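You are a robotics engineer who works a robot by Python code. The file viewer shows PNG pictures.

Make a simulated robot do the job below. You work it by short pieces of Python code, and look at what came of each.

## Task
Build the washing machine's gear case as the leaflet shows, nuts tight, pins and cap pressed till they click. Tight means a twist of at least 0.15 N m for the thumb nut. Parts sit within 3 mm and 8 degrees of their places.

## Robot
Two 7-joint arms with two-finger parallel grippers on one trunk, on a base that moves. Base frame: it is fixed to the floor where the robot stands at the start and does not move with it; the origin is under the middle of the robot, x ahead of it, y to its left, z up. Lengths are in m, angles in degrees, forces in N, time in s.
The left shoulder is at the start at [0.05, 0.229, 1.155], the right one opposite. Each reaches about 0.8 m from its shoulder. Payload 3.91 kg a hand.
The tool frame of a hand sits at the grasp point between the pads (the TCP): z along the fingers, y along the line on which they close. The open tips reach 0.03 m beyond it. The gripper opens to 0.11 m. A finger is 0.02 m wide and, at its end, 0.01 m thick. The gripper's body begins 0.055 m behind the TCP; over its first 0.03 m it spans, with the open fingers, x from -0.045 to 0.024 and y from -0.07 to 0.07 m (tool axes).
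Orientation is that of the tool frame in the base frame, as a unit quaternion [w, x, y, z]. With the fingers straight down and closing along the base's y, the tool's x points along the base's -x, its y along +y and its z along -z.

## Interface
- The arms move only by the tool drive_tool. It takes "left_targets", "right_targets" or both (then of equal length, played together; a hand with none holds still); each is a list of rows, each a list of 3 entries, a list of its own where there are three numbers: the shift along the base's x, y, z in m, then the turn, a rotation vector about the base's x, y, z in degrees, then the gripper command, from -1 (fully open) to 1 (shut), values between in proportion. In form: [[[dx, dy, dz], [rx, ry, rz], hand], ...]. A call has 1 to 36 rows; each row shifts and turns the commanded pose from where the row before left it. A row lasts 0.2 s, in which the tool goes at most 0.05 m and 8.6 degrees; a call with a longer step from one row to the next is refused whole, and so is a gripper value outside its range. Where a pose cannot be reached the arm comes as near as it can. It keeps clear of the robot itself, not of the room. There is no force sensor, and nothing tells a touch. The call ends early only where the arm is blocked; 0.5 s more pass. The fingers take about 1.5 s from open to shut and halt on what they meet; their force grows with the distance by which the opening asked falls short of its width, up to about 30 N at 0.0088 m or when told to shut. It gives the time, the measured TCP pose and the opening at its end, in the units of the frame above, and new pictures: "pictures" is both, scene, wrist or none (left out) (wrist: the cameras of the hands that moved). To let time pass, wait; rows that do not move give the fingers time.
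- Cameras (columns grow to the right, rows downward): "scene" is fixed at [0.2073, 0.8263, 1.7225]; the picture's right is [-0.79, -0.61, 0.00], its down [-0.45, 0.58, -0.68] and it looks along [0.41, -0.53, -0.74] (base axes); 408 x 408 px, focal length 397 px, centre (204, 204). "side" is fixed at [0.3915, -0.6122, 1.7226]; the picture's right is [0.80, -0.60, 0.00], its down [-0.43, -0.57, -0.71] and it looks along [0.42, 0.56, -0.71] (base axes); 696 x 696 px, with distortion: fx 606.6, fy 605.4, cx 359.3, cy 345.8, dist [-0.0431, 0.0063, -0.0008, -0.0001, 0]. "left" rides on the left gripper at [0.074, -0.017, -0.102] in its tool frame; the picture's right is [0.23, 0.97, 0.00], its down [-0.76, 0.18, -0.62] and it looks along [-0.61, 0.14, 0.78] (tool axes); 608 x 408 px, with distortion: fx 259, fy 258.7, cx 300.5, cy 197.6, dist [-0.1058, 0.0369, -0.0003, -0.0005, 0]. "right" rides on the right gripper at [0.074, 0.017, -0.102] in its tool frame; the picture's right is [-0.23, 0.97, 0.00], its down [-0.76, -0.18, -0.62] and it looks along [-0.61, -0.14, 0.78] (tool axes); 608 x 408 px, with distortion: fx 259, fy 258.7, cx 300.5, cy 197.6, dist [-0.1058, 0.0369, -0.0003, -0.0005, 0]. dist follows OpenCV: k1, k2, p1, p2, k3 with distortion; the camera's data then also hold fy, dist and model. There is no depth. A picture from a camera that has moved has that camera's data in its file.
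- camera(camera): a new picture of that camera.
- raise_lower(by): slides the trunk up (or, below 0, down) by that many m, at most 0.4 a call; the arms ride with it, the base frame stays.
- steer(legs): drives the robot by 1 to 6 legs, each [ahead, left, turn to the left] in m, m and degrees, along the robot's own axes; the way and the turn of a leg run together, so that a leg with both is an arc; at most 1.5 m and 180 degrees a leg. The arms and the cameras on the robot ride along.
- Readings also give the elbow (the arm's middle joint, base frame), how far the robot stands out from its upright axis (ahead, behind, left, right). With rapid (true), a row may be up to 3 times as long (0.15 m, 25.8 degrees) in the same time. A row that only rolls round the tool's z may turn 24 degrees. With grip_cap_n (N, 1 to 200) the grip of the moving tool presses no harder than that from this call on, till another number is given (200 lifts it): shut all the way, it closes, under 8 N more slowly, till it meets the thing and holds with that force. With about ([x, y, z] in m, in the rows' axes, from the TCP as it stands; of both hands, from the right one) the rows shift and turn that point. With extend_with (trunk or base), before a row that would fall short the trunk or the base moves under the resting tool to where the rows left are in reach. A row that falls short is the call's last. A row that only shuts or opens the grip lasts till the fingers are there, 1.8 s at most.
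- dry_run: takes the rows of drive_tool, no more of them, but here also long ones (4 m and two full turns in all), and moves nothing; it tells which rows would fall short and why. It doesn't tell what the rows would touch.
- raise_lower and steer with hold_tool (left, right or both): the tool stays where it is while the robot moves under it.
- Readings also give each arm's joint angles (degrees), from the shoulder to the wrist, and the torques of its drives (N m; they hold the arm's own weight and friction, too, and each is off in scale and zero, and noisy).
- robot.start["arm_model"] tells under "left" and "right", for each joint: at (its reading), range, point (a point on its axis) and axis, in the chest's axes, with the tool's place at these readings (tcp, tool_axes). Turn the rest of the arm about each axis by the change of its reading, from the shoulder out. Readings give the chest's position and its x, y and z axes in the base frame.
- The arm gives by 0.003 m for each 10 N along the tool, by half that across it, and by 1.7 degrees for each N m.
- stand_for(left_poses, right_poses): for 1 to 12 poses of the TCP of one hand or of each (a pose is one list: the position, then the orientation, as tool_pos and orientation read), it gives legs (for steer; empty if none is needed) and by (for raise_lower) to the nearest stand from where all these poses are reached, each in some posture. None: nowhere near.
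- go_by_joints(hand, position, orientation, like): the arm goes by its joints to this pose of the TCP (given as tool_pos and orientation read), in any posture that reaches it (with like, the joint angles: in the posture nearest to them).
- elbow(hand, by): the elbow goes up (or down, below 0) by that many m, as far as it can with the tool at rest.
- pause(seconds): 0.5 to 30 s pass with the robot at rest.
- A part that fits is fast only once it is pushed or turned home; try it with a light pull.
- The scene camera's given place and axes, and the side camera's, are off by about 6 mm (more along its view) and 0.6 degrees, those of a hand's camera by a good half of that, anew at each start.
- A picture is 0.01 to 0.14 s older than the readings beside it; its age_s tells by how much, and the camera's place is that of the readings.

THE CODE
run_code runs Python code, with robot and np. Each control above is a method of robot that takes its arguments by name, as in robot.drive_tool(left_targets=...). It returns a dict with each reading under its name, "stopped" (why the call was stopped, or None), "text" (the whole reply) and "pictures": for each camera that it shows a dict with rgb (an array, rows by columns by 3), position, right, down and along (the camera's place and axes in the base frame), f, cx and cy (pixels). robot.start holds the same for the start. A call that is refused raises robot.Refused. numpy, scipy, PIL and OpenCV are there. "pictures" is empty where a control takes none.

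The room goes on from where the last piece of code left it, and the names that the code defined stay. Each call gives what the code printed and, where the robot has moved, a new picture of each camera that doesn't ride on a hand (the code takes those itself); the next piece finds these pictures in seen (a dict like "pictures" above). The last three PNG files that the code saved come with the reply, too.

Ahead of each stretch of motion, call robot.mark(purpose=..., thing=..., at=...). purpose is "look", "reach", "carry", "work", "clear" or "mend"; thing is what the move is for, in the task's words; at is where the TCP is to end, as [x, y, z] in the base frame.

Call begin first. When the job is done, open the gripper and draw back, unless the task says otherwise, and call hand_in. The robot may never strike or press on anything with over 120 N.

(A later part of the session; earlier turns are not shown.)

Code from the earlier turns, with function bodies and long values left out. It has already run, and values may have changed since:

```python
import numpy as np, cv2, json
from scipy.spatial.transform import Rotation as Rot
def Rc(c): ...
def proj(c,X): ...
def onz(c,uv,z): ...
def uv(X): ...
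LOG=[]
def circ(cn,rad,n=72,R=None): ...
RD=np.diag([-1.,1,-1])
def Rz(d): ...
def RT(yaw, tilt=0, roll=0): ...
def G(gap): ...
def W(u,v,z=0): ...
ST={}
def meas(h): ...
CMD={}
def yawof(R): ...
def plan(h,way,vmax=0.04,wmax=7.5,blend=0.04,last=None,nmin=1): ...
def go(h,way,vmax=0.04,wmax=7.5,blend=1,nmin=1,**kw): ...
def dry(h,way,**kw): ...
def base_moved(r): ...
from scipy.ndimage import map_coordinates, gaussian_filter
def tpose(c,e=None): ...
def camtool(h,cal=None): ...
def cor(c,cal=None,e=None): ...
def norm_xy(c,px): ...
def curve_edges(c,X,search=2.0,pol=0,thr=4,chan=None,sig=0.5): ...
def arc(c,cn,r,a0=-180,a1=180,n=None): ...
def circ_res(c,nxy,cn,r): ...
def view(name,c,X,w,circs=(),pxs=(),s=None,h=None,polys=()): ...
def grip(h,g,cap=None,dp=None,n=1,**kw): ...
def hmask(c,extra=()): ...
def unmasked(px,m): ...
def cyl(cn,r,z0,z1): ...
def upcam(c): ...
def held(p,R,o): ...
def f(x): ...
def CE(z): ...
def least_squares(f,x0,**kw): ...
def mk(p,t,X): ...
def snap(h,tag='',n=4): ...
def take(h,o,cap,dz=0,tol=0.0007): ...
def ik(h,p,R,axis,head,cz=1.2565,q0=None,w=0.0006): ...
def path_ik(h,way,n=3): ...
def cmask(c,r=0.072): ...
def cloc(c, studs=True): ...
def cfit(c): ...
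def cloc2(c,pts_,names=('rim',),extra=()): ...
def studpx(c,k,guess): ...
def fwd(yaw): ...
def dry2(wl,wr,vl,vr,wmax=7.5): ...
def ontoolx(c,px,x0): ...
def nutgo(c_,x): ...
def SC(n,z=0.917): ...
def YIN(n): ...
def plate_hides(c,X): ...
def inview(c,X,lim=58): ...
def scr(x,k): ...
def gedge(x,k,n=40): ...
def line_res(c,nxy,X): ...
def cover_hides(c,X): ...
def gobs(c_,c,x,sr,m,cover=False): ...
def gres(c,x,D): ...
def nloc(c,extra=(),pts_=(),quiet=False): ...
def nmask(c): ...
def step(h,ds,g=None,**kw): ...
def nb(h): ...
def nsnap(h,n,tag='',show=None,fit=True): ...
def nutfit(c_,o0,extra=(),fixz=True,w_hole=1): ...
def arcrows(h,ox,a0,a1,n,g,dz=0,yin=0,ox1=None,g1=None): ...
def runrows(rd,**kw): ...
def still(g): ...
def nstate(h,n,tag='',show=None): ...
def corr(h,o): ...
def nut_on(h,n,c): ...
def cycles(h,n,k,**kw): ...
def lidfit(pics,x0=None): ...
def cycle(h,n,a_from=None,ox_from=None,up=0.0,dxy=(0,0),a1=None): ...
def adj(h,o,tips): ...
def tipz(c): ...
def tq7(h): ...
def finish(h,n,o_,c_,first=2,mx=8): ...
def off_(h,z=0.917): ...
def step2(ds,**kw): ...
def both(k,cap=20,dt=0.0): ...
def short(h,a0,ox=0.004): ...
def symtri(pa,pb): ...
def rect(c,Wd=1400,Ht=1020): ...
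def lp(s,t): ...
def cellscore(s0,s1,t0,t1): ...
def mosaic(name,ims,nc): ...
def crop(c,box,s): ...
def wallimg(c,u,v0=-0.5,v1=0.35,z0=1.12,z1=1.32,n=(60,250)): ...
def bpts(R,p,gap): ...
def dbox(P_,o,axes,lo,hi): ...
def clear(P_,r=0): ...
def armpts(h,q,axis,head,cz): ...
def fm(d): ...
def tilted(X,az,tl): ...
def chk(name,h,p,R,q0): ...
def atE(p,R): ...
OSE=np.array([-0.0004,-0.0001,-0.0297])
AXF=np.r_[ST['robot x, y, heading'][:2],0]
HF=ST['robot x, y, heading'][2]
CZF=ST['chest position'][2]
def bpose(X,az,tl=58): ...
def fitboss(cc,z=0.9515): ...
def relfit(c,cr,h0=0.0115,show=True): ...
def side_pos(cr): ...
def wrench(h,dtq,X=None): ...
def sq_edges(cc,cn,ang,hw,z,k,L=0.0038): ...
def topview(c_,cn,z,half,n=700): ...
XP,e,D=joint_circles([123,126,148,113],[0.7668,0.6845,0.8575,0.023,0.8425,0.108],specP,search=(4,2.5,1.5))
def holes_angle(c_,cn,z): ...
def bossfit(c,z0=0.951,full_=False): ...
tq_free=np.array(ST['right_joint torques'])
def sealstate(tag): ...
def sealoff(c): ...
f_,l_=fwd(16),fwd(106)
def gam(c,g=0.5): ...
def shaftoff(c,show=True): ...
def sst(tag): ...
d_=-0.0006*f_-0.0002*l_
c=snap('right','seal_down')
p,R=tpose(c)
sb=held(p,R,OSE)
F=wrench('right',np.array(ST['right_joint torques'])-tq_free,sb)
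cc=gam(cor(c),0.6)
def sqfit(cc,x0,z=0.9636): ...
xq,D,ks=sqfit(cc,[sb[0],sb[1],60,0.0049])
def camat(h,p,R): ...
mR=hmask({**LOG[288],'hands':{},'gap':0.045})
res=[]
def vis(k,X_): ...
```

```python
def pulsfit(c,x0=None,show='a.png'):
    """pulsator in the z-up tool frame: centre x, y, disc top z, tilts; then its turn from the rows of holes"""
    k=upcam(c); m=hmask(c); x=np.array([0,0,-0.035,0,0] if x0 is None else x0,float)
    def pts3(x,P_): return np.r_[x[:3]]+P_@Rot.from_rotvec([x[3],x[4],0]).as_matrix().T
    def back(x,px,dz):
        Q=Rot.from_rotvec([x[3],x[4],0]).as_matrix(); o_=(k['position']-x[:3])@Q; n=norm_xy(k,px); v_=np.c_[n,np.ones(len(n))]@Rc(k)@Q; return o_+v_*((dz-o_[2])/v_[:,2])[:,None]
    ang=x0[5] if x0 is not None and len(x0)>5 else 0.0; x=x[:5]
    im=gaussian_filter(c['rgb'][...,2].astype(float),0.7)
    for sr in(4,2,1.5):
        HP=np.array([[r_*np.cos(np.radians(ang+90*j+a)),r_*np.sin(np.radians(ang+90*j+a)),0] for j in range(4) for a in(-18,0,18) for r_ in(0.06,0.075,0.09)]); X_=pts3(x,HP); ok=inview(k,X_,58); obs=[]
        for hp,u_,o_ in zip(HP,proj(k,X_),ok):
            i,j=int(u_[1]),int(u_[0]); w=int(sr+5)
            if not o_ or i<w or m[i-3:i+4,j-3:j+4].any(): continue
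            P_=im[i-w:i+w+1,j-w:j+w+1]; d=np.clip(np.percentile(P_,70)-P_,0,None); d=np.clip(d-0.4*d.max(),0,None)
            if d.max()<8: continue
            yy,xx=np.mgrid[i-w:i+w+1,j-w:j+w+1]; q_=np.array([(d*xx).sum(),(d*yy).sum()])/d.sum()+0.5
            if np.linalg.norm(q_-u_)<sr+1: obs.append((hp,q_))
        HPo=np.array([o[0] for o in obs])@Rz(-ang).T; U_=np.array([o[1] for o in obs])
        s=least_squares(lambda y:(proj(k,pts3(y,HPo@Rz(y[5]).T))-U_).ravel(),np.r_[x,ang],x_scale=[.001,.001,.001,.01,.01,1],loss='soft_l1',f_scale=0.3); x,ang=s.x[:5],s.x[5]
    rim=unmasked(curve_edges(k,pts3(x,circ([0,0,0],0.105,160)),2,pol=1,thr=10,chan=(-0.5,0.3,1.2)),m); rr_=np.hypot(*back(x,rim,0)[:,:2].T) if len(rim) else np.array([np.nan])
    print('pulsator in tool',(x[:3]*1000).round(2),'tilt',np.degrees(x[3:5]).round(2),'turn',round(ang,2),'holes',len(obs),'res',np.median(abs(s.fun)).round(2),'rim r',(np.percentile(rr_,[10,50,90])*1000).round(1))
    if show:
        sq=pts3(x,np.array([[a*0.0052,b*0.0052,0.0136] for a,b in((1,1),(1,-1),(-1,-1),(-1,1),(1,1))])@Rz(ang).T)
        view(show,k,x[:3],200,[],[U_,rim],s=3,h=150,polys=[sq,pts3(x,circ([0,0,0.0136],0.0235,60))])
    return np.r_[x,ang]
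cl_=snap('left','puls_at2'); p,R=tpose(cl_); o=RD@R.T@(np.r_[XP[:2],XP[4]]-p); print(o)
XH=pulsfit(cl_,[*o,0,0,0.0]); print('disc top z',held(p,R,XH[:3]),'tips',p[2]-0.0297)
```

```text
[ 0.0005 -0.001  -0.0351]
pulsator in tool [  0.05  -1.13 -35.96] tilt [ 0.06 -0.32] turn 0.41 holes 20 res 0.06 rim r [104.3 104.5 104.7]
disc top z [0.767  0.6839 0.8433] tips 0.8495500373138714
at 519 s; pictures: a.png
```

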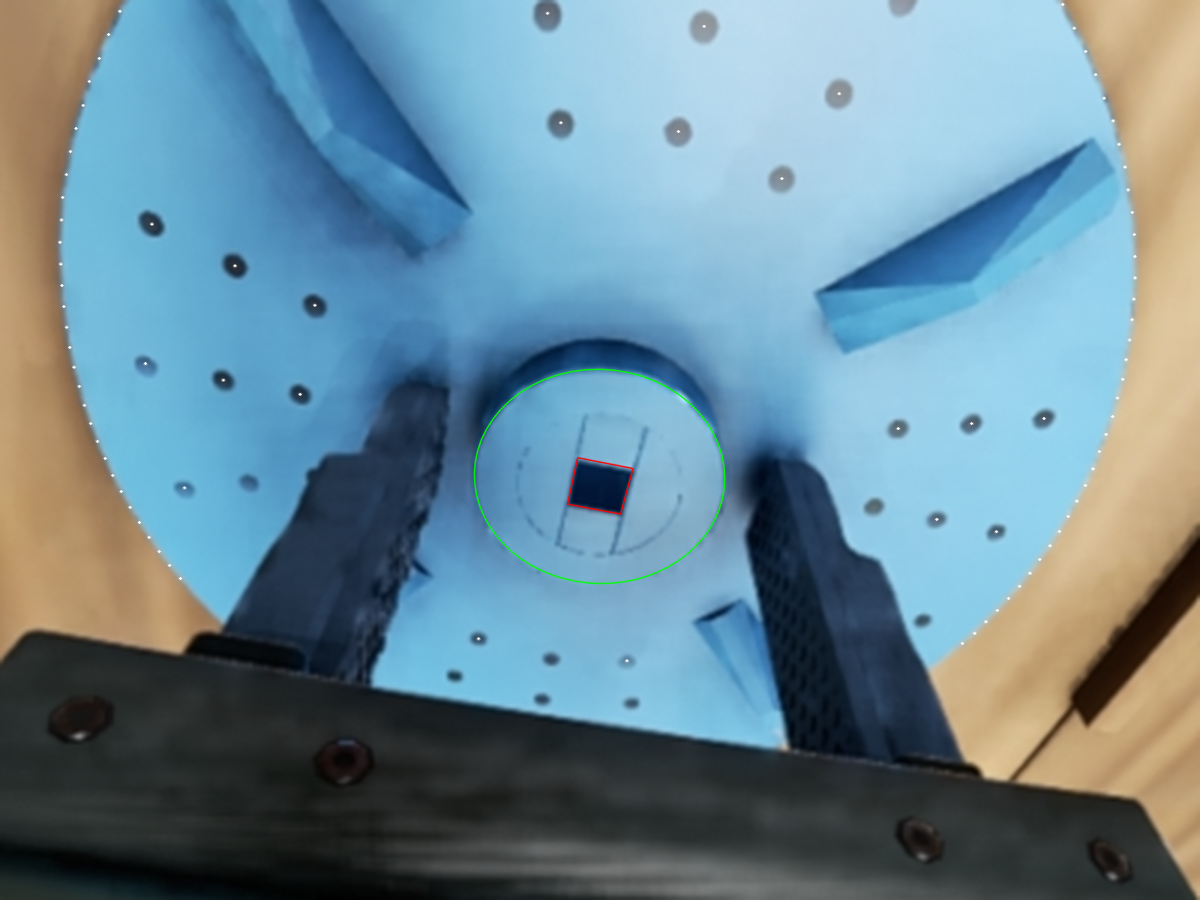

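```python
WP=(W(0.77,-0.205,1.06),RT(30,15)); pr=CMD['right'][0]
wr=[(pr+[0,0,0.055],None,None),(*WP,None)]
mk('clear','seal',WP[0]); grip('right',G(0.046)); go('right',wr,vmax=[0.022,0.04])
mk('reach','pulsator',np.r_[XP[:2],0.8752]); take('left',XH,20,dz=-0.004)
cl_=snap('left','puls_grip'); XH=pulsfit(cl_,XH+[0,0.0011,0.004,0,0,0],show=None)
cw=snap('right','watch_shaft',8); nloc(cw); print(lidfit([cw])); k=cor(cw)
view('a.png',k,CE(0.965),45,[[*CE(0.9514),0.017],[*CE(0.9636),0.007],[*CE(0.991),0.0026],[*CE(0.9395),0.017]],s=10); view('b.png',k,CE(0.965),260,[[*CE(1.0),0.105],[*CE(0.968),0.105]],s=2,h=200);
```

```text
right t=519.9 pos [0.7492 0.2095 0.9801] uv [ 0.7779 -0.0092] err_mm [-0.9 -0.6 -0.3] rot_err [0.1  0.13 0.1 ] yaw 16.1 gap 0.0464 q [111.0, -11.1, -89.6, 86.4, -69.0, 87.6, -117.5] stop None
right t=522.8 pos [0.7973 0.0208 1.0572] uv [ 0.7711 -0.2038] err_mm [ 0.7  1.4 -2.8] rot_err [-0.04  0.11  0.29] yaw 30.3 gap 0.0464 q [110.9, 23.7, -81.5, 101.2, -75.4, 89.6, -148.3] stop None
left t=524.1 pos [0.7687 0.6863 0.8749] uv [0.9304 0.443 ] err_mm [ 0.8  1.7 -2.1] rot_err [-0.25  0.05 -0.01] yaw 105.7 gap 0.0477 q [82.8, 123.5, -86.8, 105.9, -86.7, 86.3, -73.3] stop None
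pulsator in tool [ -0.47  -0.02 -32.03] tilt [ 0.07 -0.35] turn 0.41 holes 21 res 0.07 rim r [104.3 104.5 104.7]
  nloc e [-0.2 -0.2  0.5] [ 0.   -0.01  0.02] pose-cmd [ 0.9  1.2 -2.8] sig [0.62 0.6  1.01] ['e0:10/-0.01', 's3:16/-0.00', 'b3:26/-0.11']
(array([-0.96, -0.35]), np.float64(71.87), 0.27, [65])
at 524 s; pictures: scene, side, a.png, b.png
```

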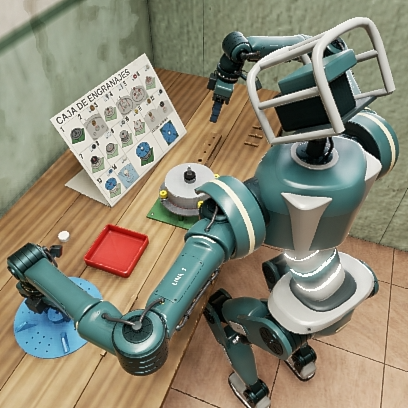

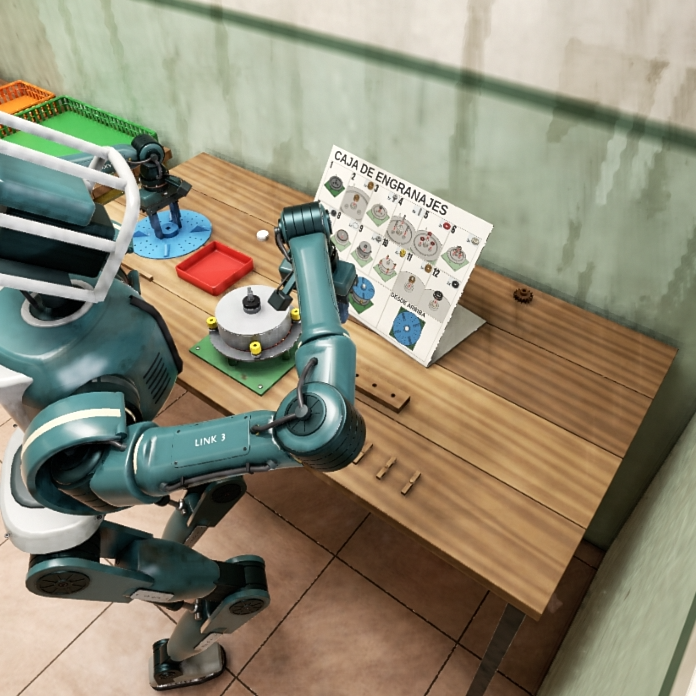

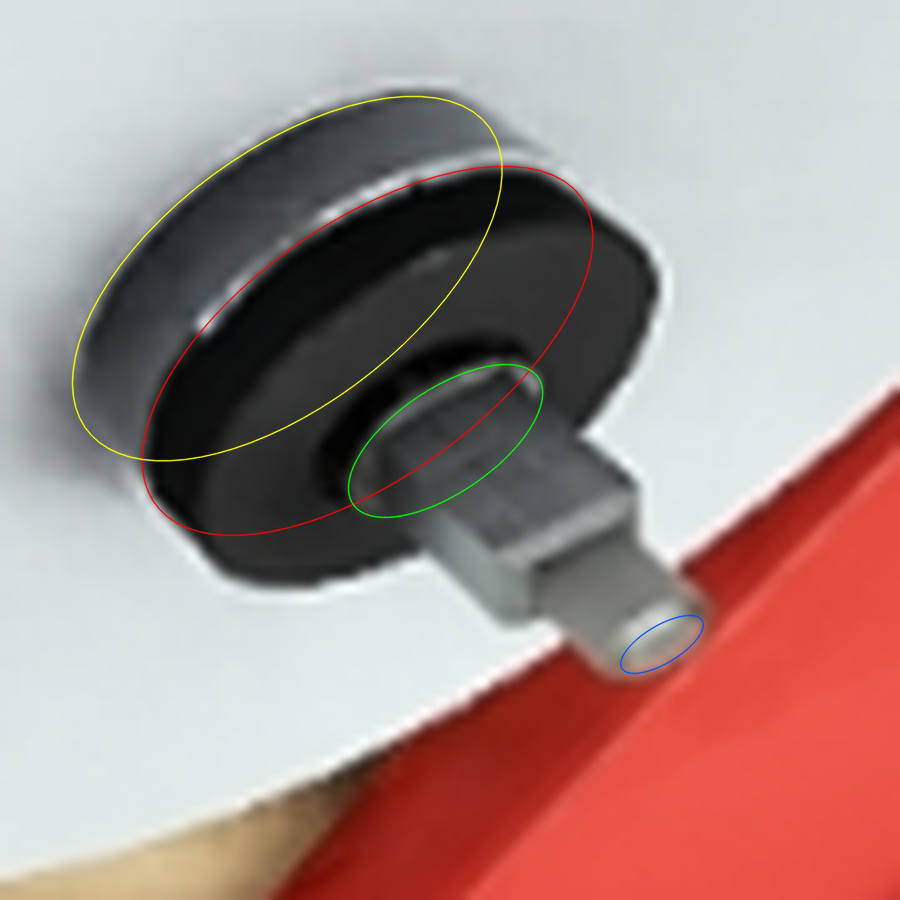

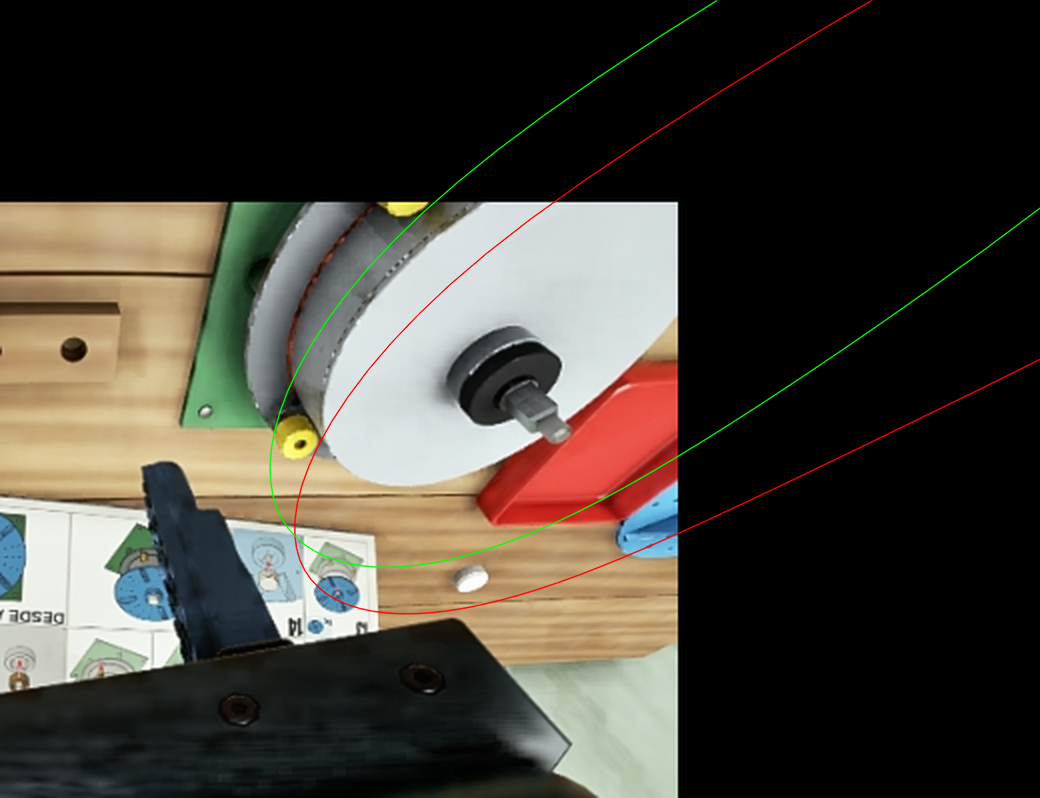

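```python
k=gam(cor(cw),0.7); x=np.array([*CE(0)[:2],0.0])
def C_(x): return [(np.r_[x[:2],0.9583+x[2]],0.0174,(95,140),dict(pol=-1,thr=8)),(np.r_[x[:2],0.9583+x[2]],0.0174,(215,265),dict(pol=-1,thr=8)),(np.r_[x[:2],0.952+x[2]],0.0174,(-80,80),dict(pol=-1,thr=8)),(np.r_[x[:2],0.9895+x[2]],0.0038,(110,250),dict(thr=6))]
for sr in(2,1.3):
    D=[curve_edges(k,arc(k,cn,r_,*A_,16),sr,**kw) for cn,r_,A_,kw in C_(x)]; N_=[norm_xy(k,px) for px in D]
    x[:2]=least_squares(lambda y:np.concatenate([circ_res(k,n,t[0],t[1]) for t,n in zip(C_(np.r_[y,0]),N_)]),x[:2],loss='soft_l1',f_scale=0.3,x_scale=0.001).x
SHW=x[:2].copy(); print('shaft in the right camera',(SHW-CE(0)[:2])*1000); view('a.png',k,CE(0.965),40,[[*t[0],t[1]] for t in C_(x)],D,s=11)
YPL=60.4-XH[5]; RP_=RT(YPL); TH=CE(1.0335)-RP_@RD@np.array([XH[0],XH[1],0]); pl=CMD['left'][0]
way=[(pl+[0,0,0.06],None,None),(W(0.90,0.19,1.048),RT(80),None),(TH+[0,0,0.012],RP_,None),(TH,None,None)]; VM=[0.025,0.04,0.035,0.008]
dry('left',way,vmax=VM); rows,_=plan('left',way,VM); p,R=CMD['left'][:2]; q=ST['left_joint angles']
for rw in rows:
    p=p+rw[0]; R=Rot.from_rotvec(rw[1],degrees=True).as_matrix()@R; q,e,el=ik('left',p,R,AXF,HF,CZF,q0=q); P_,a_=armpts('left',q,AXF,HF,CZF)
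    dp=np.vstack([circ(p-[0,0,0.034],0.105,36),circ(p-[0,0,0.008],0.075,24)]); da=np.linalg.norm(dp[:,None]-P_[None,:24],axis=2)
    print(uv(p).round(3),q,'disc to upper arm axis',int(da[:,:10].min()*1000),'forearm',int(da[:,10:].min()*1000),'board',fm(clear(dp))['board'])
```

```text
shaft in the right camera [0.1813 0.7589]
19 rows: every row is in reach
[0.929 0.442 0.886] [ 83. 123. -85. 106. -86.  88. -73.] disc to upper arm axis 298 forearm 200 board 248
[0.929 0.442 0.908] [ 83. 123. -81. 106. -85.  92. -73.] disc to upper arm axis 282 forearm 194 board 250
[0.929 0.436 0.932] [ 83. 123. -76. 106. -84.  96. -72.] disc to upper arm axis 266 forearm 190 board 249
[0.926 0.411 0.951] [ 83. 121. -72. 109. -83. 100. -70.] disc to upper arm axis 246 forearm 183 board 229
[0.921 0.375 0.967] [ 83. 118. -69. 114. -81. 103. -66.] disc to upper arm axis 226 forearm 173 board 200
[0.917 0.338 0.983] [ 84. 114. -65. 117. -78. 106. -61.] disc to upper arm axis 206 forearm 166 board 173
[0.913 0.302 0.999] [ 85. 109. -61. 119. -76. 110. -56.] disc to upper arm axis 187 forearm 159 board 149
[0.909 0.266 1.015] [ 86. 102. -58. 121. -74. 114. -51.] disc to upper arm axis 166 forearm 148 board 128
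[0.905 0.229 1.031] [ 64.  96. -33. 121. -70. 115. -47.] disc to upper arm axis 156 forearm 145 board 112
[0.898 0.194 1.044] [ 165.   85. -132.  121.  -67.  115.  -43.] disc to upper arm axis 148 forearm 145 board 102
[0.883 0.163 1.048] [ 163.   79. -131.  123.  -63.  109.  -41.] disc to upper arm axis 153 forearm 160 board 102
[0.865 0.133 1.047] [ 160.   73. -130.  125.  -59.  103.  -39.] disc to upper arm axis 155 forearm 171 board 108
[0.847 0.103 1.047] [ 157.   66. -128.  126.  -56.   97.  -37.] disc to upper arm axis 156 forearm 183 board 119
[0.829 0.073 1.047] [ 155.   60. -126.  127.  -53.   92.  -36.] disc to upper arm axis 158 forearm 190 board 131
[0.81  0.043 1.046] [ 152.   53. -123.  126.  -51.   88.  -35.] disc to upper arm axis 162 forearm 197 board 142
[0.792 0.014 1.046] [ 150.   46. -120.  125.  -49.   84.  -34.] disc to upper arm axis 169 forearm 204 board 154
[ 0.78  -0.005  1.043] [ 148.   42. -118.  124.  -48.   81.  -33.] disc to upper arm axis 177 forearm 207 board 160
[ 0.778 -0.009  1.036] [ 147.   41. -118.  125.  -49.   80.  -33.] disc to upper arm axis 180 forearm 206 board 158
[ 0.778 -0.009  1.034] [ 147.   42. -118.  125.  -49.   80.  -33.] disc to upper arm axis 181 forearm 208 board 157
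at 524 s; pictures: scene, side, a.png
```

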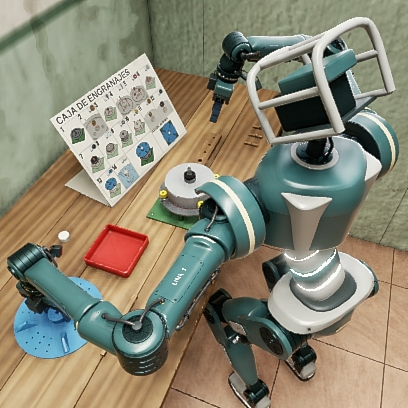

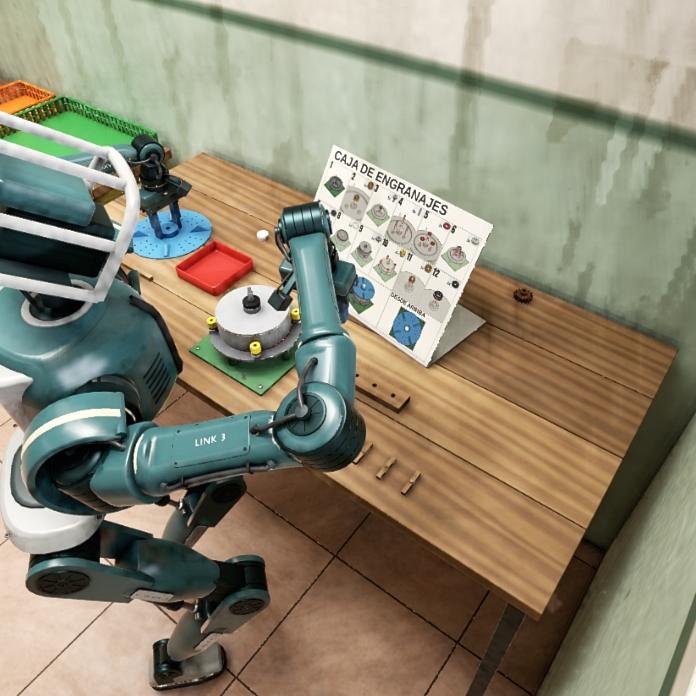

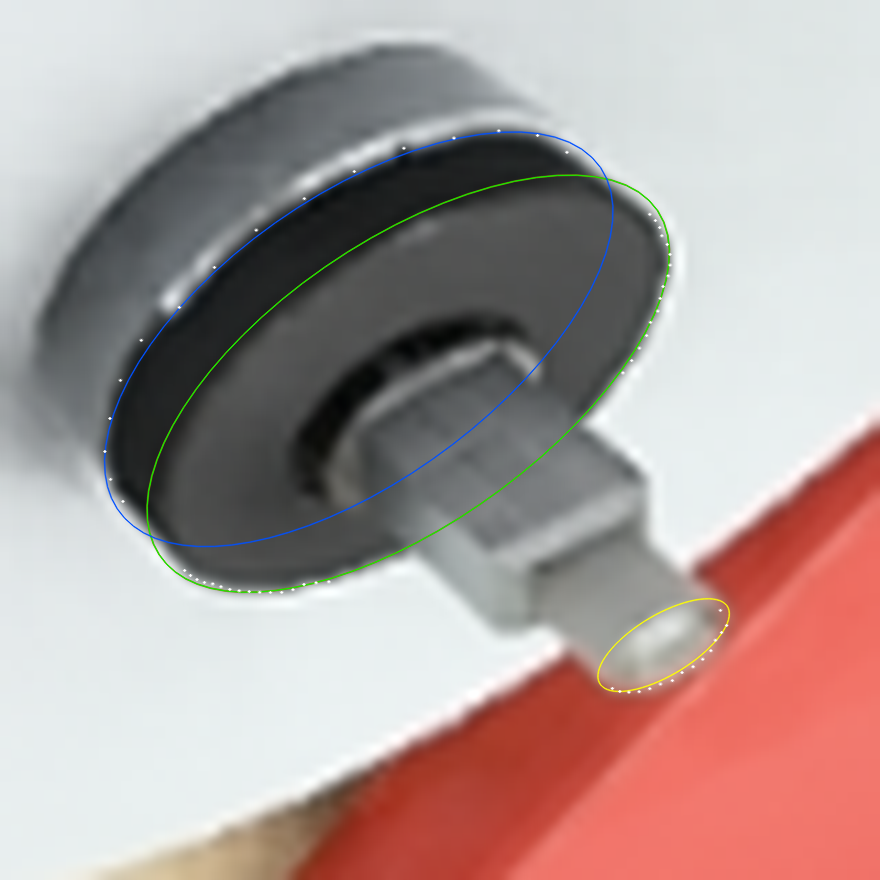

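```python
mk('carry','pulsator',CMD['left'][0]+[0,0,0.09])
r=robot.raise_lower(by=0.09,hold_tool='right'); base_moved(r); CZF=ST['chest position'][2]; print(r['stopped'],ST['chest position'],ST['left_tool_pos'],ST['right_tool_pos'],ST['left_finger_gap'])
cl_=snap('left','puls_up'); XH=pulsfit(cl_,XH,show=None)
cw=snap('right','watch_shaft',8); nloc(cw)
def shaftfit(cw):
    k=gam(cor(cw),0.7); x=np.array([*CE(0)[:2],0.0])
    for sr in(3,2,1.3):
        D=[curve_edges(k,arc(k,cn,r_,*A_,16),sr,**kw) for cn,r_,A_,kw in C_(x)]; N_=[norm_xy(k,px) for px in D]
        x[:2]=least_squares(lambda y:np.concatenate([circ_res(k,n,t[0],t[1]) for t,n in zip(C_(np.r_[y,0]),N_)]),x[:2],loss='soft_l1',f_scale=0.3,x_scale=0.001).x
    return x[:2]
SHW=shaftfit(cw); print((SHW-CE(0)[:2])*1000,lidfit([cw]))
YPL=60.4-XH[5]; RP_=RT(YPL); TH=CE(1.0345)-RP_@RD@np.array([XH[0],XH[1],0])
way=[(W(0.885,0.17,1.045),RT(78),None),(TH+[0,0,0.011],RP_,None),(TH,None,None)]; VM=[0.04,0.035,0.008]
dry('left',way,vmax=VM); path_ik('left',way,2)
```

```text
None [0.4064, 0.1659, 1.1534] [0.7684, 0.6844, 0.9658] [0.7975, 0.0203, 1.0567] 0.0477
pulsator in tool [ -0.49  -0.01 -32.02] tilt [ 0.06 -0.36] turn 0.41 holes 21 res 0.07 rim r [104.4 104.5 104.7]
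  nloc e [-0.6 -0.6  0.1] [-0.    0.    0.01] pose-cmd [ 0.  -0.3  0.1] sig [0.63 0.6  0.99] ['e0:10/-0.00', 's3:16/-0.02', 'b3:26/-0.08']
[0.0437 0.8941] (array([-0.93, -1.03]), np.float64(71.39), 0.32, [65])
16 rows: every row is in reach
1 [0.923 0.398 0.978] 101 [ 82. 122. -83. 113. -86.  88. -69.] 0.0 elbow uv [0.65 0.51 1.18]
3 [0.911 0.327 0.999] 94 [ 83. 117. -78. 123. -84.  93. -61.] 0.0 elbow uv [0.67 0.51 1.17]
5 [0.899 0.255 1.02 ] 87 [ 85. 107. -74. 129. -82.  98. -52.] 0.0 elbow uv [0.72 0.5  1.17]
7 [0.886 0.184 1.04 ] 79 [ 87.  93. -70. 131. -78. 103. -43.] 0.0 elbow uv [0.79 0.46 1.16]
9 [0.854 0.118 1.045] 73 [ 88.  79. -69. 134. -76. 104. -32.] 0.0 elbow uv [0.85 0.41 1.16]
11 [0.815 0.053 1.045] 66 [ 89.  62. -70. 135. -76. 104. -21.] 0.0 elbow uv [0.89 0.33 1.16]
13 [ 0.782 -0.003  1.04 ] 61 [ 90.  48. -72. 132. -78. 103. -15.] 0.0 elbow uv [0.92 0.25 1.16]
14 [ 0.778 -0.009  1.034] 60 [ 89.  46. -73. 132. -79. 102. -14.] 0.0 elbow uv [0.92 0.25 1.16]
at 526 s; pictures: scene, side
```

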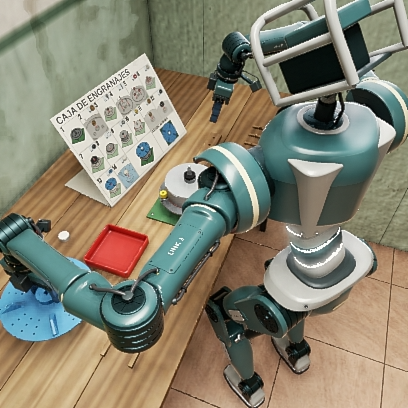

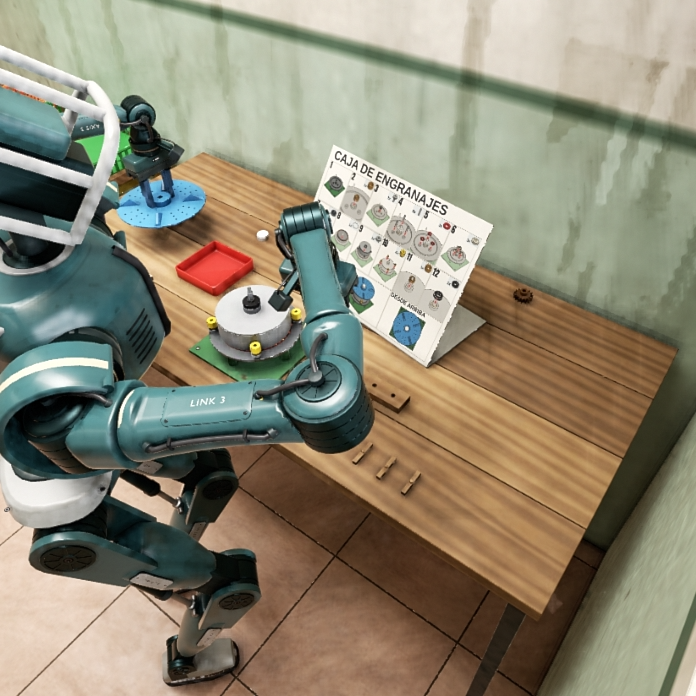

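```python
mk('carry','pulsator',TH); go('left',way,vmax=VM); tqL=np.array(ST['left_joint torques'])
def discw(tag,show='b.png'):
    cl_=snap('left',tag); c2=snap('right',tag); nloc(c2,[cyl(CE(0),0.108,0.96,1.01)],quiet=True); e_n=c2['e'].copy(); c2['e']=cw['e']; k=cor(c2); p,R=tpose(cl_); x=np.r_[held(p,R,XH[:3]),0.1046]; x0=x.copy(); m=hmask(c2)
    for sr in(4,2,1.4):
        pf=unmasked(curve_edges(k,arc(k,x[:3],x[3],68,292,120),sr,pol=1,thr=10,chan=(-0.8,0.2,1.0)),m); pn=unmasked(curve_edges(k,arc(k,x[:3]-[0,0,0.0038],x[3],-50,50,60),sr,pol=1,thr=10,chan=(-1,0,1.0)),m)
        N_=[(norm_xy(k,q_),dz) for q_,dz in((pf,0),(pn,0.0038)) if len(q_)>3]
        s=least_squares(lambda y:np.concatenate([circ_res(k,n,y-[0,0,dz],x[3]) for n,dz in N_]+[[(y[2]-x0[2])/0.001*0.5]]),x[:3],loss='soft_l1',f_scale=0.3,x_scale=0.001); x[:3]=s.x
    sg=np.sqrt(np.diag(np.linalg.inv(s.jac.T@s.jac)))*0.3
    print('disc by kinematics',((x0[:2]-CE(0)[:2])*1000).round(1),(x0[2]*1000).round(1),'| by right camera, from the shaft',((x[:2]-SHW)*1000).round(2),(x[2]*1000).round(1),'sig',(sg*1000).round(2),len(pf),len(pn),np.median(abs(s.fun)).round(2),'cam drift',((e_n-cw['e'])[:3]*1000).round(1),'F',wrench('left',np.array(ST['left_joint torques'])-tqL).round(1),'yaw',round(yawof(R),1))
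    if show: view(show,k,CE(0.98),170,[x,[*(x[:3]-[0,0,0.0038]),x[3]]],[pf,pn],s=3,h=140)
    return cl_,c2,x
cl_,c2,xd=discw('puls_over'); XH=pulsfit(cl_,XH)
```

```text
left t=529.8 pos [0.7492 0.21   1.0345] uv [ 0.778  -0.0087] err_mm [-0.4 -0.3  0. ] rot_err [0.04 0.16 0.17] yaw 60.2 gap 0.0477 q [89.9, 47.2, -74.5, 133.1, -79.3, 101.3, -14.3] stop None
disc by kinematics [-0.7  0. ] 1002.4 | by right camera, from the shaft [-0.84 -1.17] 1003.2 sig [0.19 0.21 0.19] 18 30 0.24 cam drift [-0.2  0.2 -0.4] F [0. 0. 0.] yaw 60.2
pulsator in tool [ -0.51  -0.01 -32.02] tilt [ 0.08 -0.31] turn 0.42 holes 21 res 0.09 rim r [104.2 104.5 104.7]
at 530 s; pictures: scene, side, b.png, a.png
```

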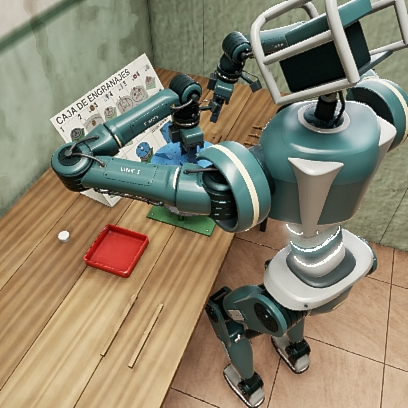

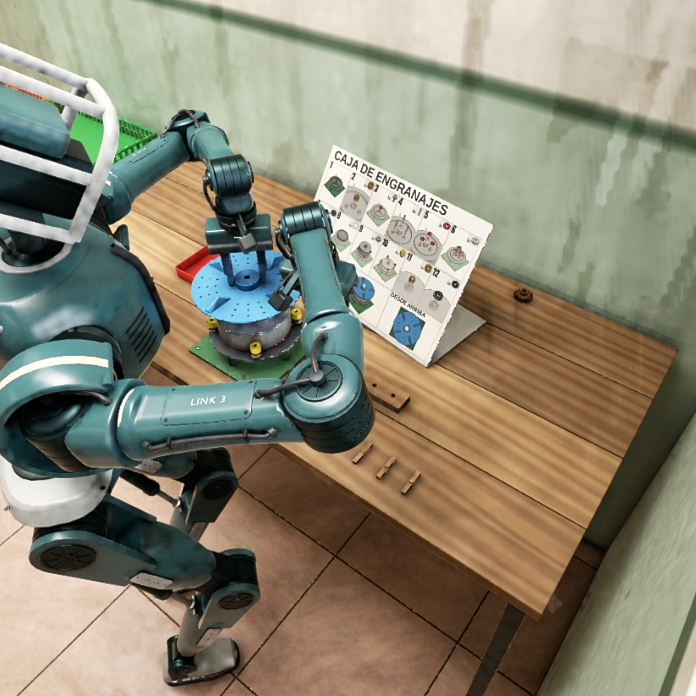

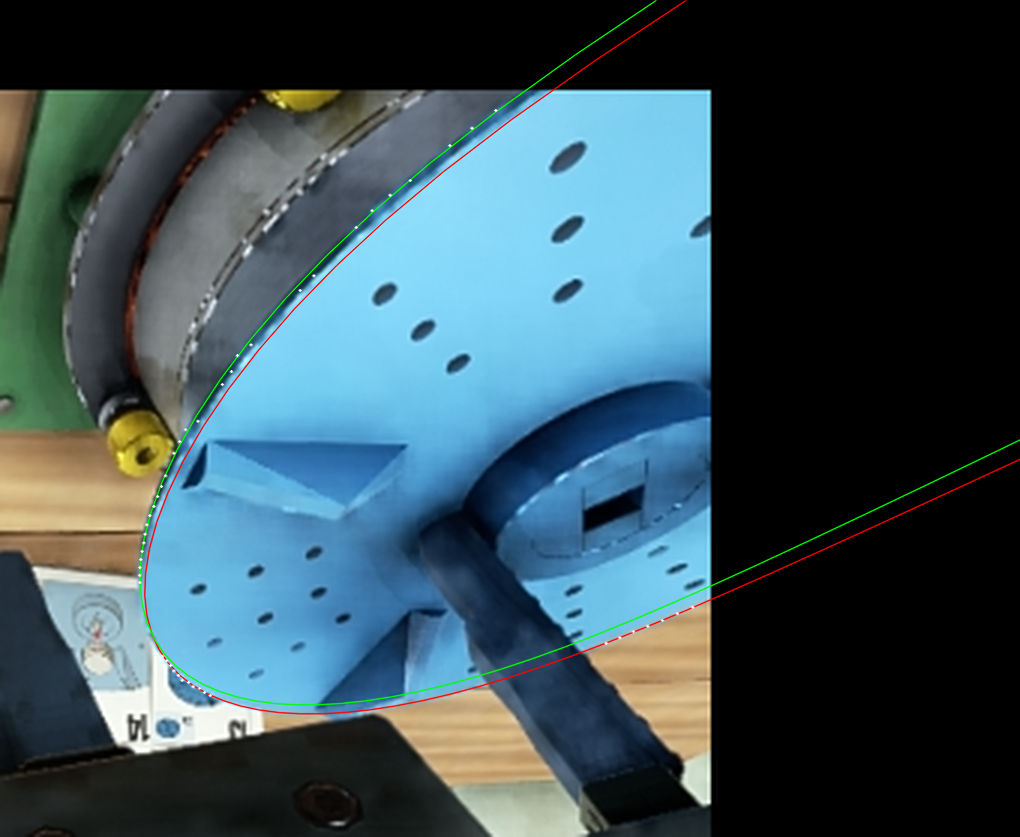

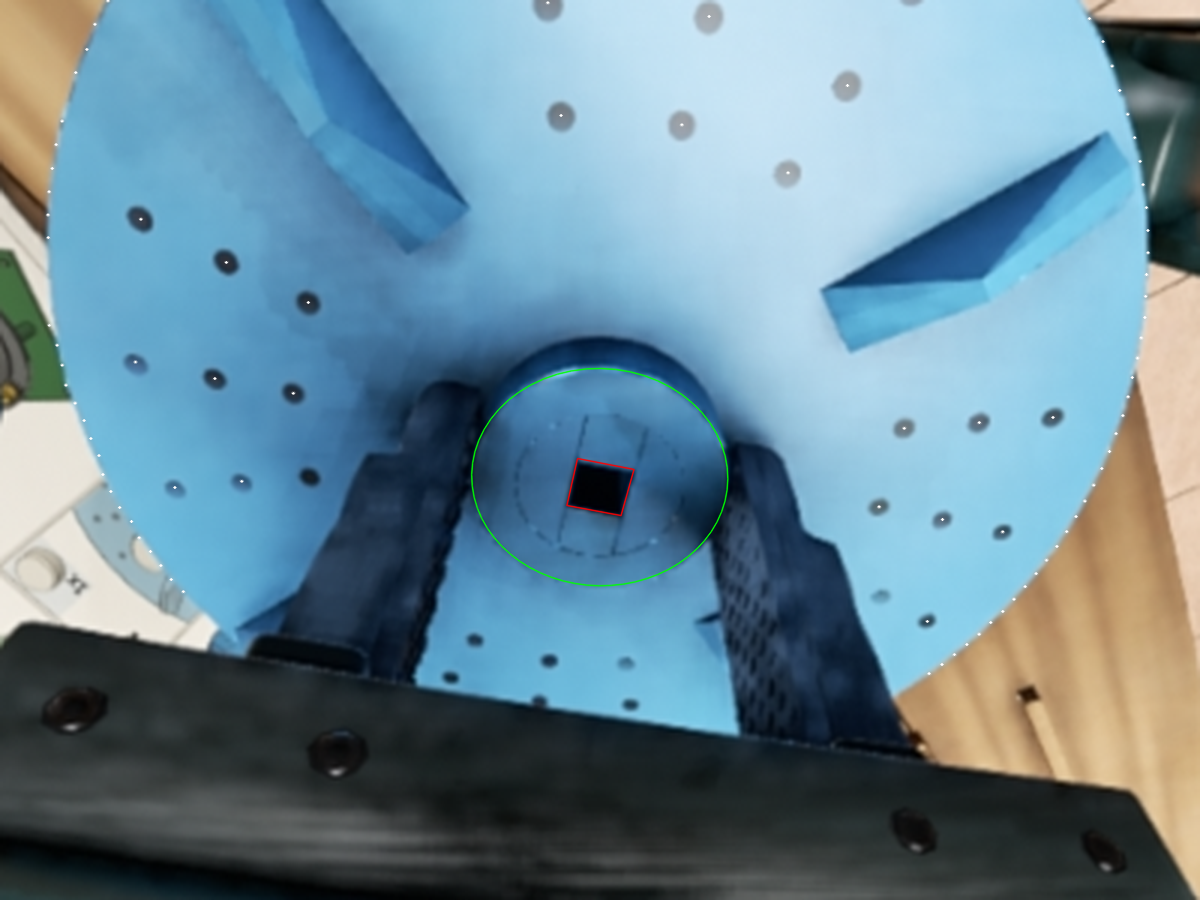

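```python
mk('carry','pulsator',CE(0.9995))
step('left',[[0.0007,0.0006,-0.003],[0,0,-0.004],[0,0,-0.003],[0,0,-0.003],[0,0,-0.002]])
cl_,c2,xd=discw('puls_pin'); XH=pulsfit(cl_,XH,show=None)
```

```text
disc by kinematics [-0.9  1.7] 988.4 | by right camera, from the shaft [-1.35  0.42] 989.7 sig [0.19 0.19 0.18] 42 35 0.25 cam drift [-0.   0.1 -0.4] F [-0.   0.4 -0.1] yaw 60.2
pulsator in tool [ -0.51  -0.01 -32.02] tilt [ 0.09 -0.33] turn 0.42 holes 21 res 0.08 rim r [104.1 104.5 104.7]
at 531 s; pictures: scene, side, b.png
```

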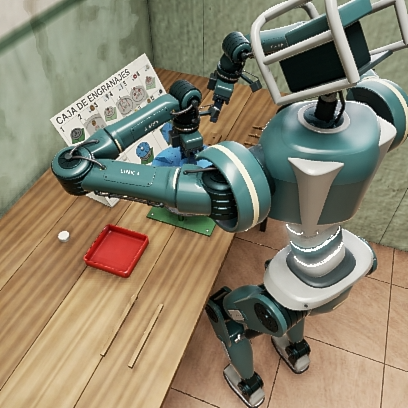

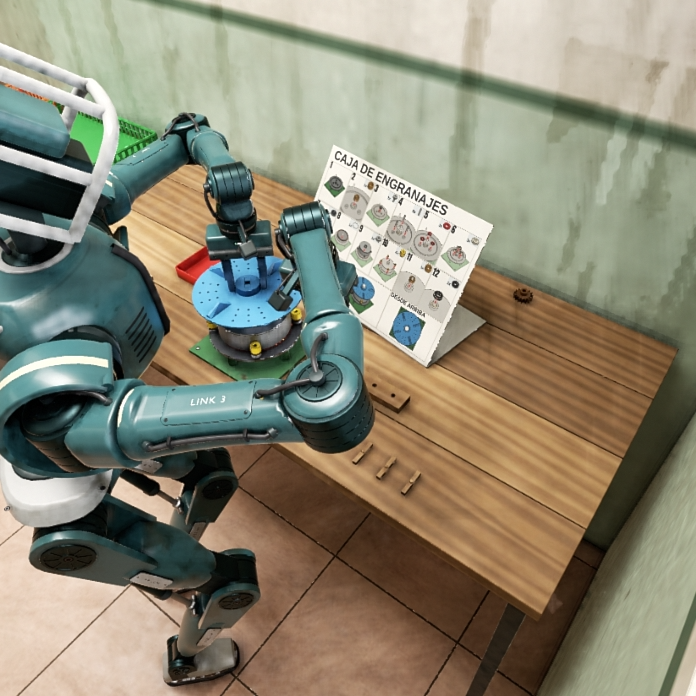

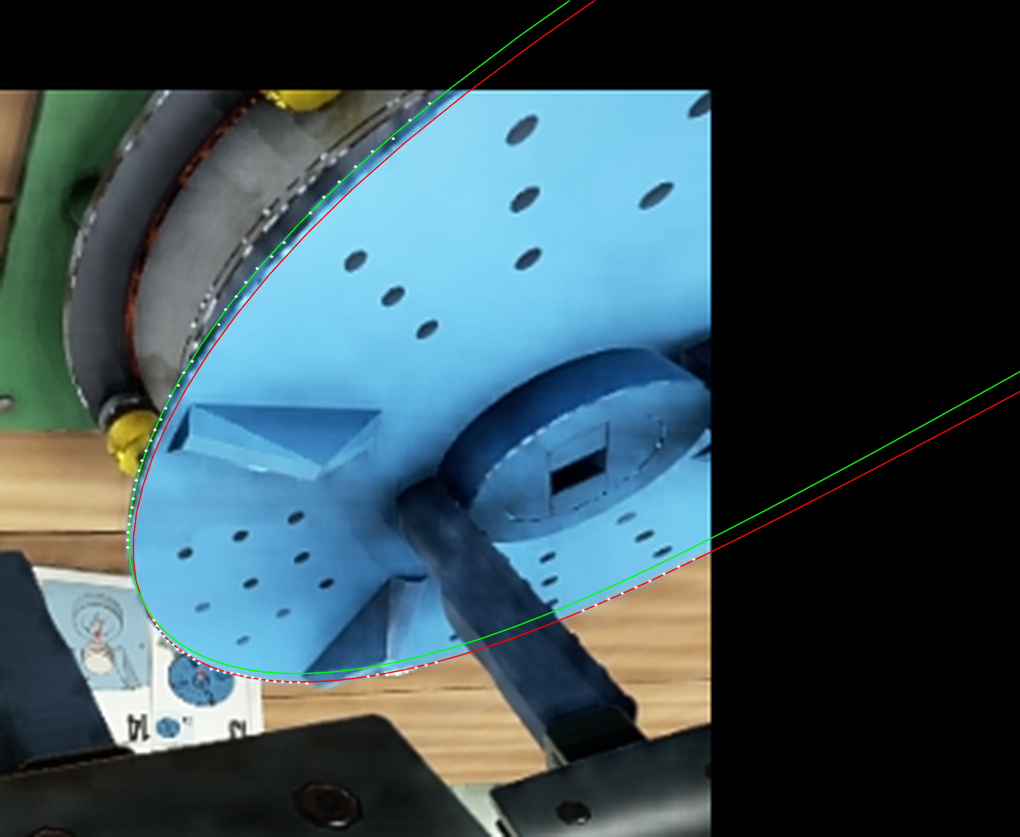

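```python
step('left',[[0.0011,-0.0004,-0.001],[0,0,-0.001],[0,0,-0.001]])
cl_,c2,xd=discw('puls_pin2',None)
```

```text
disc by kinematics [1.  0.6] 985.6 | by right camera, from the shaft [-1.18 -2.46] 989.1 sig [0.17 0.17 0.19] 44 33 0.31 cam drift [-0.1  0.2 -0.5] F [-0.2  0.2 -0.6] yaw 60.2
at 532 s; pictures: scene, side
```

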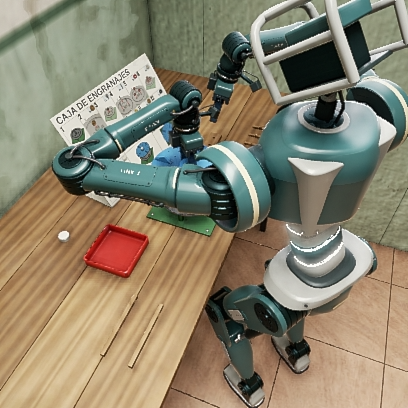

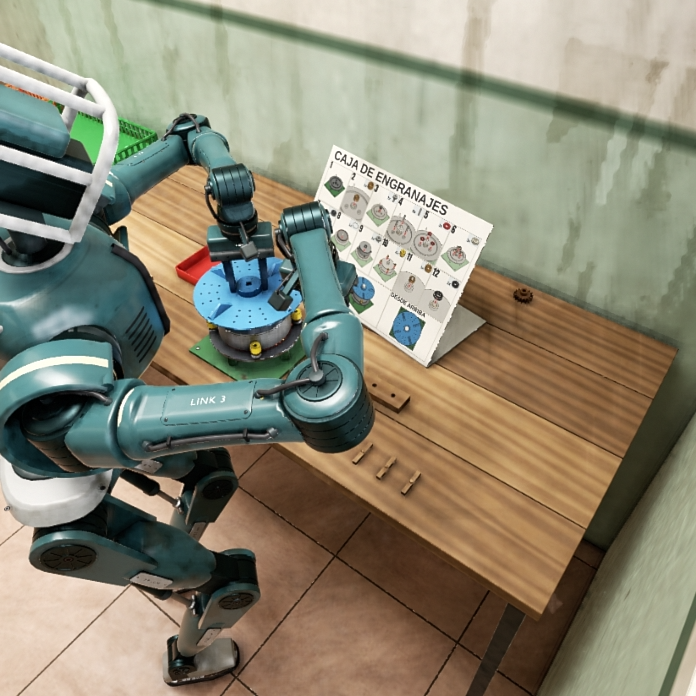

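```python
def holesw(c2,x0,ang,show=None):
    k=cor(c2); m=hmask(c2); x=np.array(x0[:3],float); im=gaussian_filter(c2['rgb'][...,2].astype(float),0.6)
    HP=np.array([[r_*np.cos(np.radians(90*j+a)),r_*np.sin(np.radians(90*j+a)),0] for j in range(4) for a in(-18,0,18) for r_ in(0.06,0.075,0.09)])
    for sr in(3,2):
        X_=x+HP@Rz(ang).T; ok=inview(k,X_,60); obs=[]
        for hp,u_,o_,X1 in zip(HP,proj(k,X_),ok,X_):
            i,j=int(u_[1]),int(u_[0]); rp=np.abs(proj(k,circ(X1,0.0022,12))-u_).max(); w=int(rp+2.5)
            if not o_ or i<w or j>606-w or m[i-2:i+3,j-2:j+3].any(): continue
            P_=im[i-w:i+w+1,j-w:j+w+1]; d=np.clip(np.percentile(P_,70)-P_,0,None); d=np.clip(d-0.4*d.max(),0,None)
            if d.max()<12 or d[[0,-1]].any() or d[:,[0,-1]].any(): continue
            yy,xx=np.mgrid[i-w:i+w+1,j-w:j+w+1]; q_=np.array([(d*xx).sum(),(d*yy).sum()])/d.sum()+0.5
            if np.linalg.norm(q_-u_)<sr+1: obs.append((hp,q_))
        HPo=np.array([o[0] for o in obs]); U_=np.array([o[1] for o in obs])
        s=least_squares(lambda y:(proj(k,y[:3]+HPo@Rz(y[3]).T)-U_).ravel(),np.r_[x,ang],x_scale=[.001,.001,.001,1],loss='soft_l1',f_scale=0.3); x,ang=s.x[:3],s.x[3]
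    sg=np.sqrt(np.diag(np.linalg.inv(s.jac.T@s.jac)))*0.2
    print('holes: from the shaft',((x[:2]-SHW)*1000).round(2),'disc top',(x[2]*1000).round(1),'turn',round(ang,2),'n',len(obs),'res',np.median(abs(s.fun)).round(2),'sig',(sg[:3]*1000).round(2))
    if show: view(show,k,CE(0.98),150,[[*x,0.1046]],[U_],s=3,h=130)
    return x,ang
for i in range(len(LOG)-6,len(LOG),2):
    p,R=tpose(LOG[i]); x0=held(p,R,XH[:3]); print(LOG[i]['tag'],'kin',((x0[:2]-CE(0)[:2])*1000).round(1),(x0[2]*1000).round(1),'cmd',((LOG[i]['cp']-TH)*1000).round(1)); xd,ang=holesw(LOG[i+1],x0,60.5,'b.png')
```

```text
puls_over kin [-0.7 -0. ] 1002.4 cmd [0. 0. 0.]
holes: from the shaft [-0.5  -1.32] disc top 1002.6 turn 60.94 n 15 res 0.1 sig [0.08 0.17 0.13]
puls_pin kin [-0.9  1.7] 988.4 cmd [  0.7   0.6 -15. ]
holes: from the shaft [-0.98  0.52] disc top 989.1 turn 60.84 n 17 res 0.07 sig [0.06 0.15 0.12]
puls_pin2 kin [1.  0.6] 985.6 cmd [  1.8   0.2 -18. ]
holes: from the shaft [ 0.2  -0.98] disc top 986.9 turn 61.12 n 17 res 0.2 sig [0.09 0.19 0.17]
at 532 s; pictures: b.png
```

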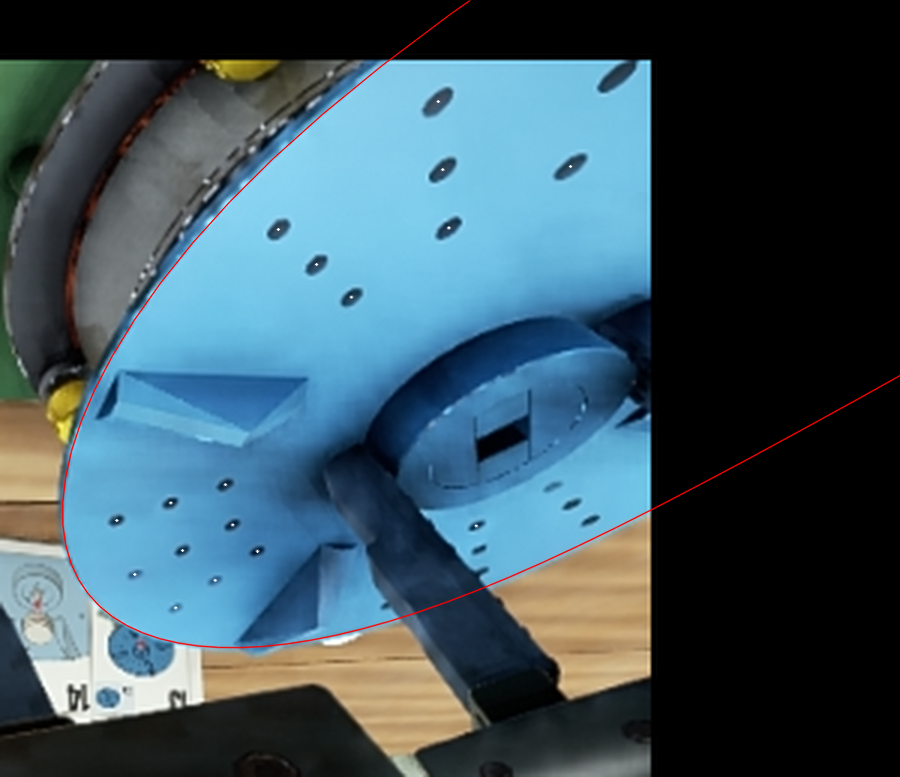

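```python
XH2=pulsfit(cl_,XH,show=None); print(ST['left_joint torques'],tqL, np.degrees(Rot.from_matrix(meas('left')[1]@CMD['left'][1].T).as_rotvec()))
mosaic('a.png',[view(None,gam(upcam(LOG[i]),0.5),XH[:3]+[0,0,0.0136],20,s=14) for i in(len(LOG)-4,len(LOG)-2)],2)
```

```text
pulsator in tool [ -0.51  -0.01 -32.02] tilt [ 0.09 -0.34] turn 0.42 holes 21 res 0.08 rim r [104.2 104.5 104.8]
[10.45, 0.03, 5.61, -1.4, -0.2, 0.17, 0.05] [10.56  0.56  5.8  -1.84 -0.1   0.06  0.01] [ 0.1718 -0.2977  0.2701]
at 532 s; pictures: a.png
```

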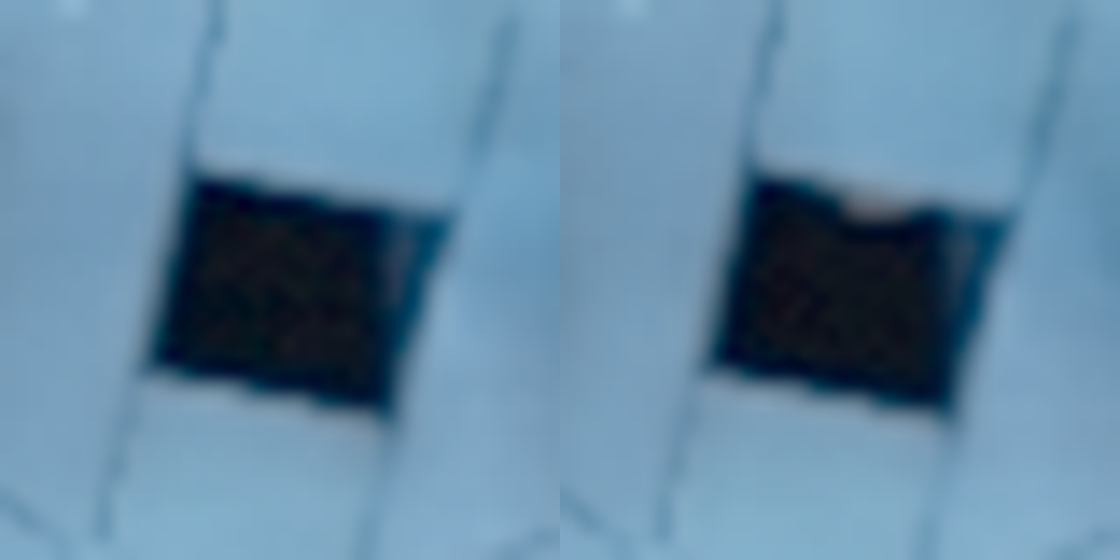

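```python
def pst(tag,show=None):
    cl_=snap('left',tag); c2=snap('right',tag); c2['e']=cw['e']; p,R=tpose(cl_); x0=held(p,R,XH[:3])
    print('kin',((x0[:2]-CE(0)[:2])*1000).round(1),(x0[2]*1000).round(1),'cmd z of disc top',round((CMD['left'][0][2]+XH[2])*1000,1),'F',wrench('left',np.array(ST['left_joint torques'])-tqL).round(1),'tq7',ST['left_joint torques'][6])
    xd,ang=holesw(c2,x0,yawof(R)+XH[5]+0.3,show); XH2=pulsfit(cl_,XH,show=None); view('a.png',gam(upcam(cl_),0.6),XH[:3]+[0,0,0.0136],28,s=12); return cl_,c2,xd
step('left',[[-0.0002,0.0005,-0.001],[0,0,-0.001],[0,0,-0.0015],[0,0,-0.0015]])
cl_,c2,xd=pst('puls_sq')
```

```text
kin [ 0.3 -0.5] 979.4 cmd z of disc top 979.5 F [ 1.1  1.7 -1. ] tq7 0.05
holes: from the shaft [-0.1  -1.63] disc top 980.7 turn 60.86 n 17 res 0.16 sig [0.07 0.16 0.15]
pulsator in tool [ -0.53  -0.01 -32.03] tilt [ 0.09 -0.25] turn 0.41 holes 21 res 0.09 rim r [104.3 104.5 104.7]
at 533 s; pictures: scene, side, a.png
```

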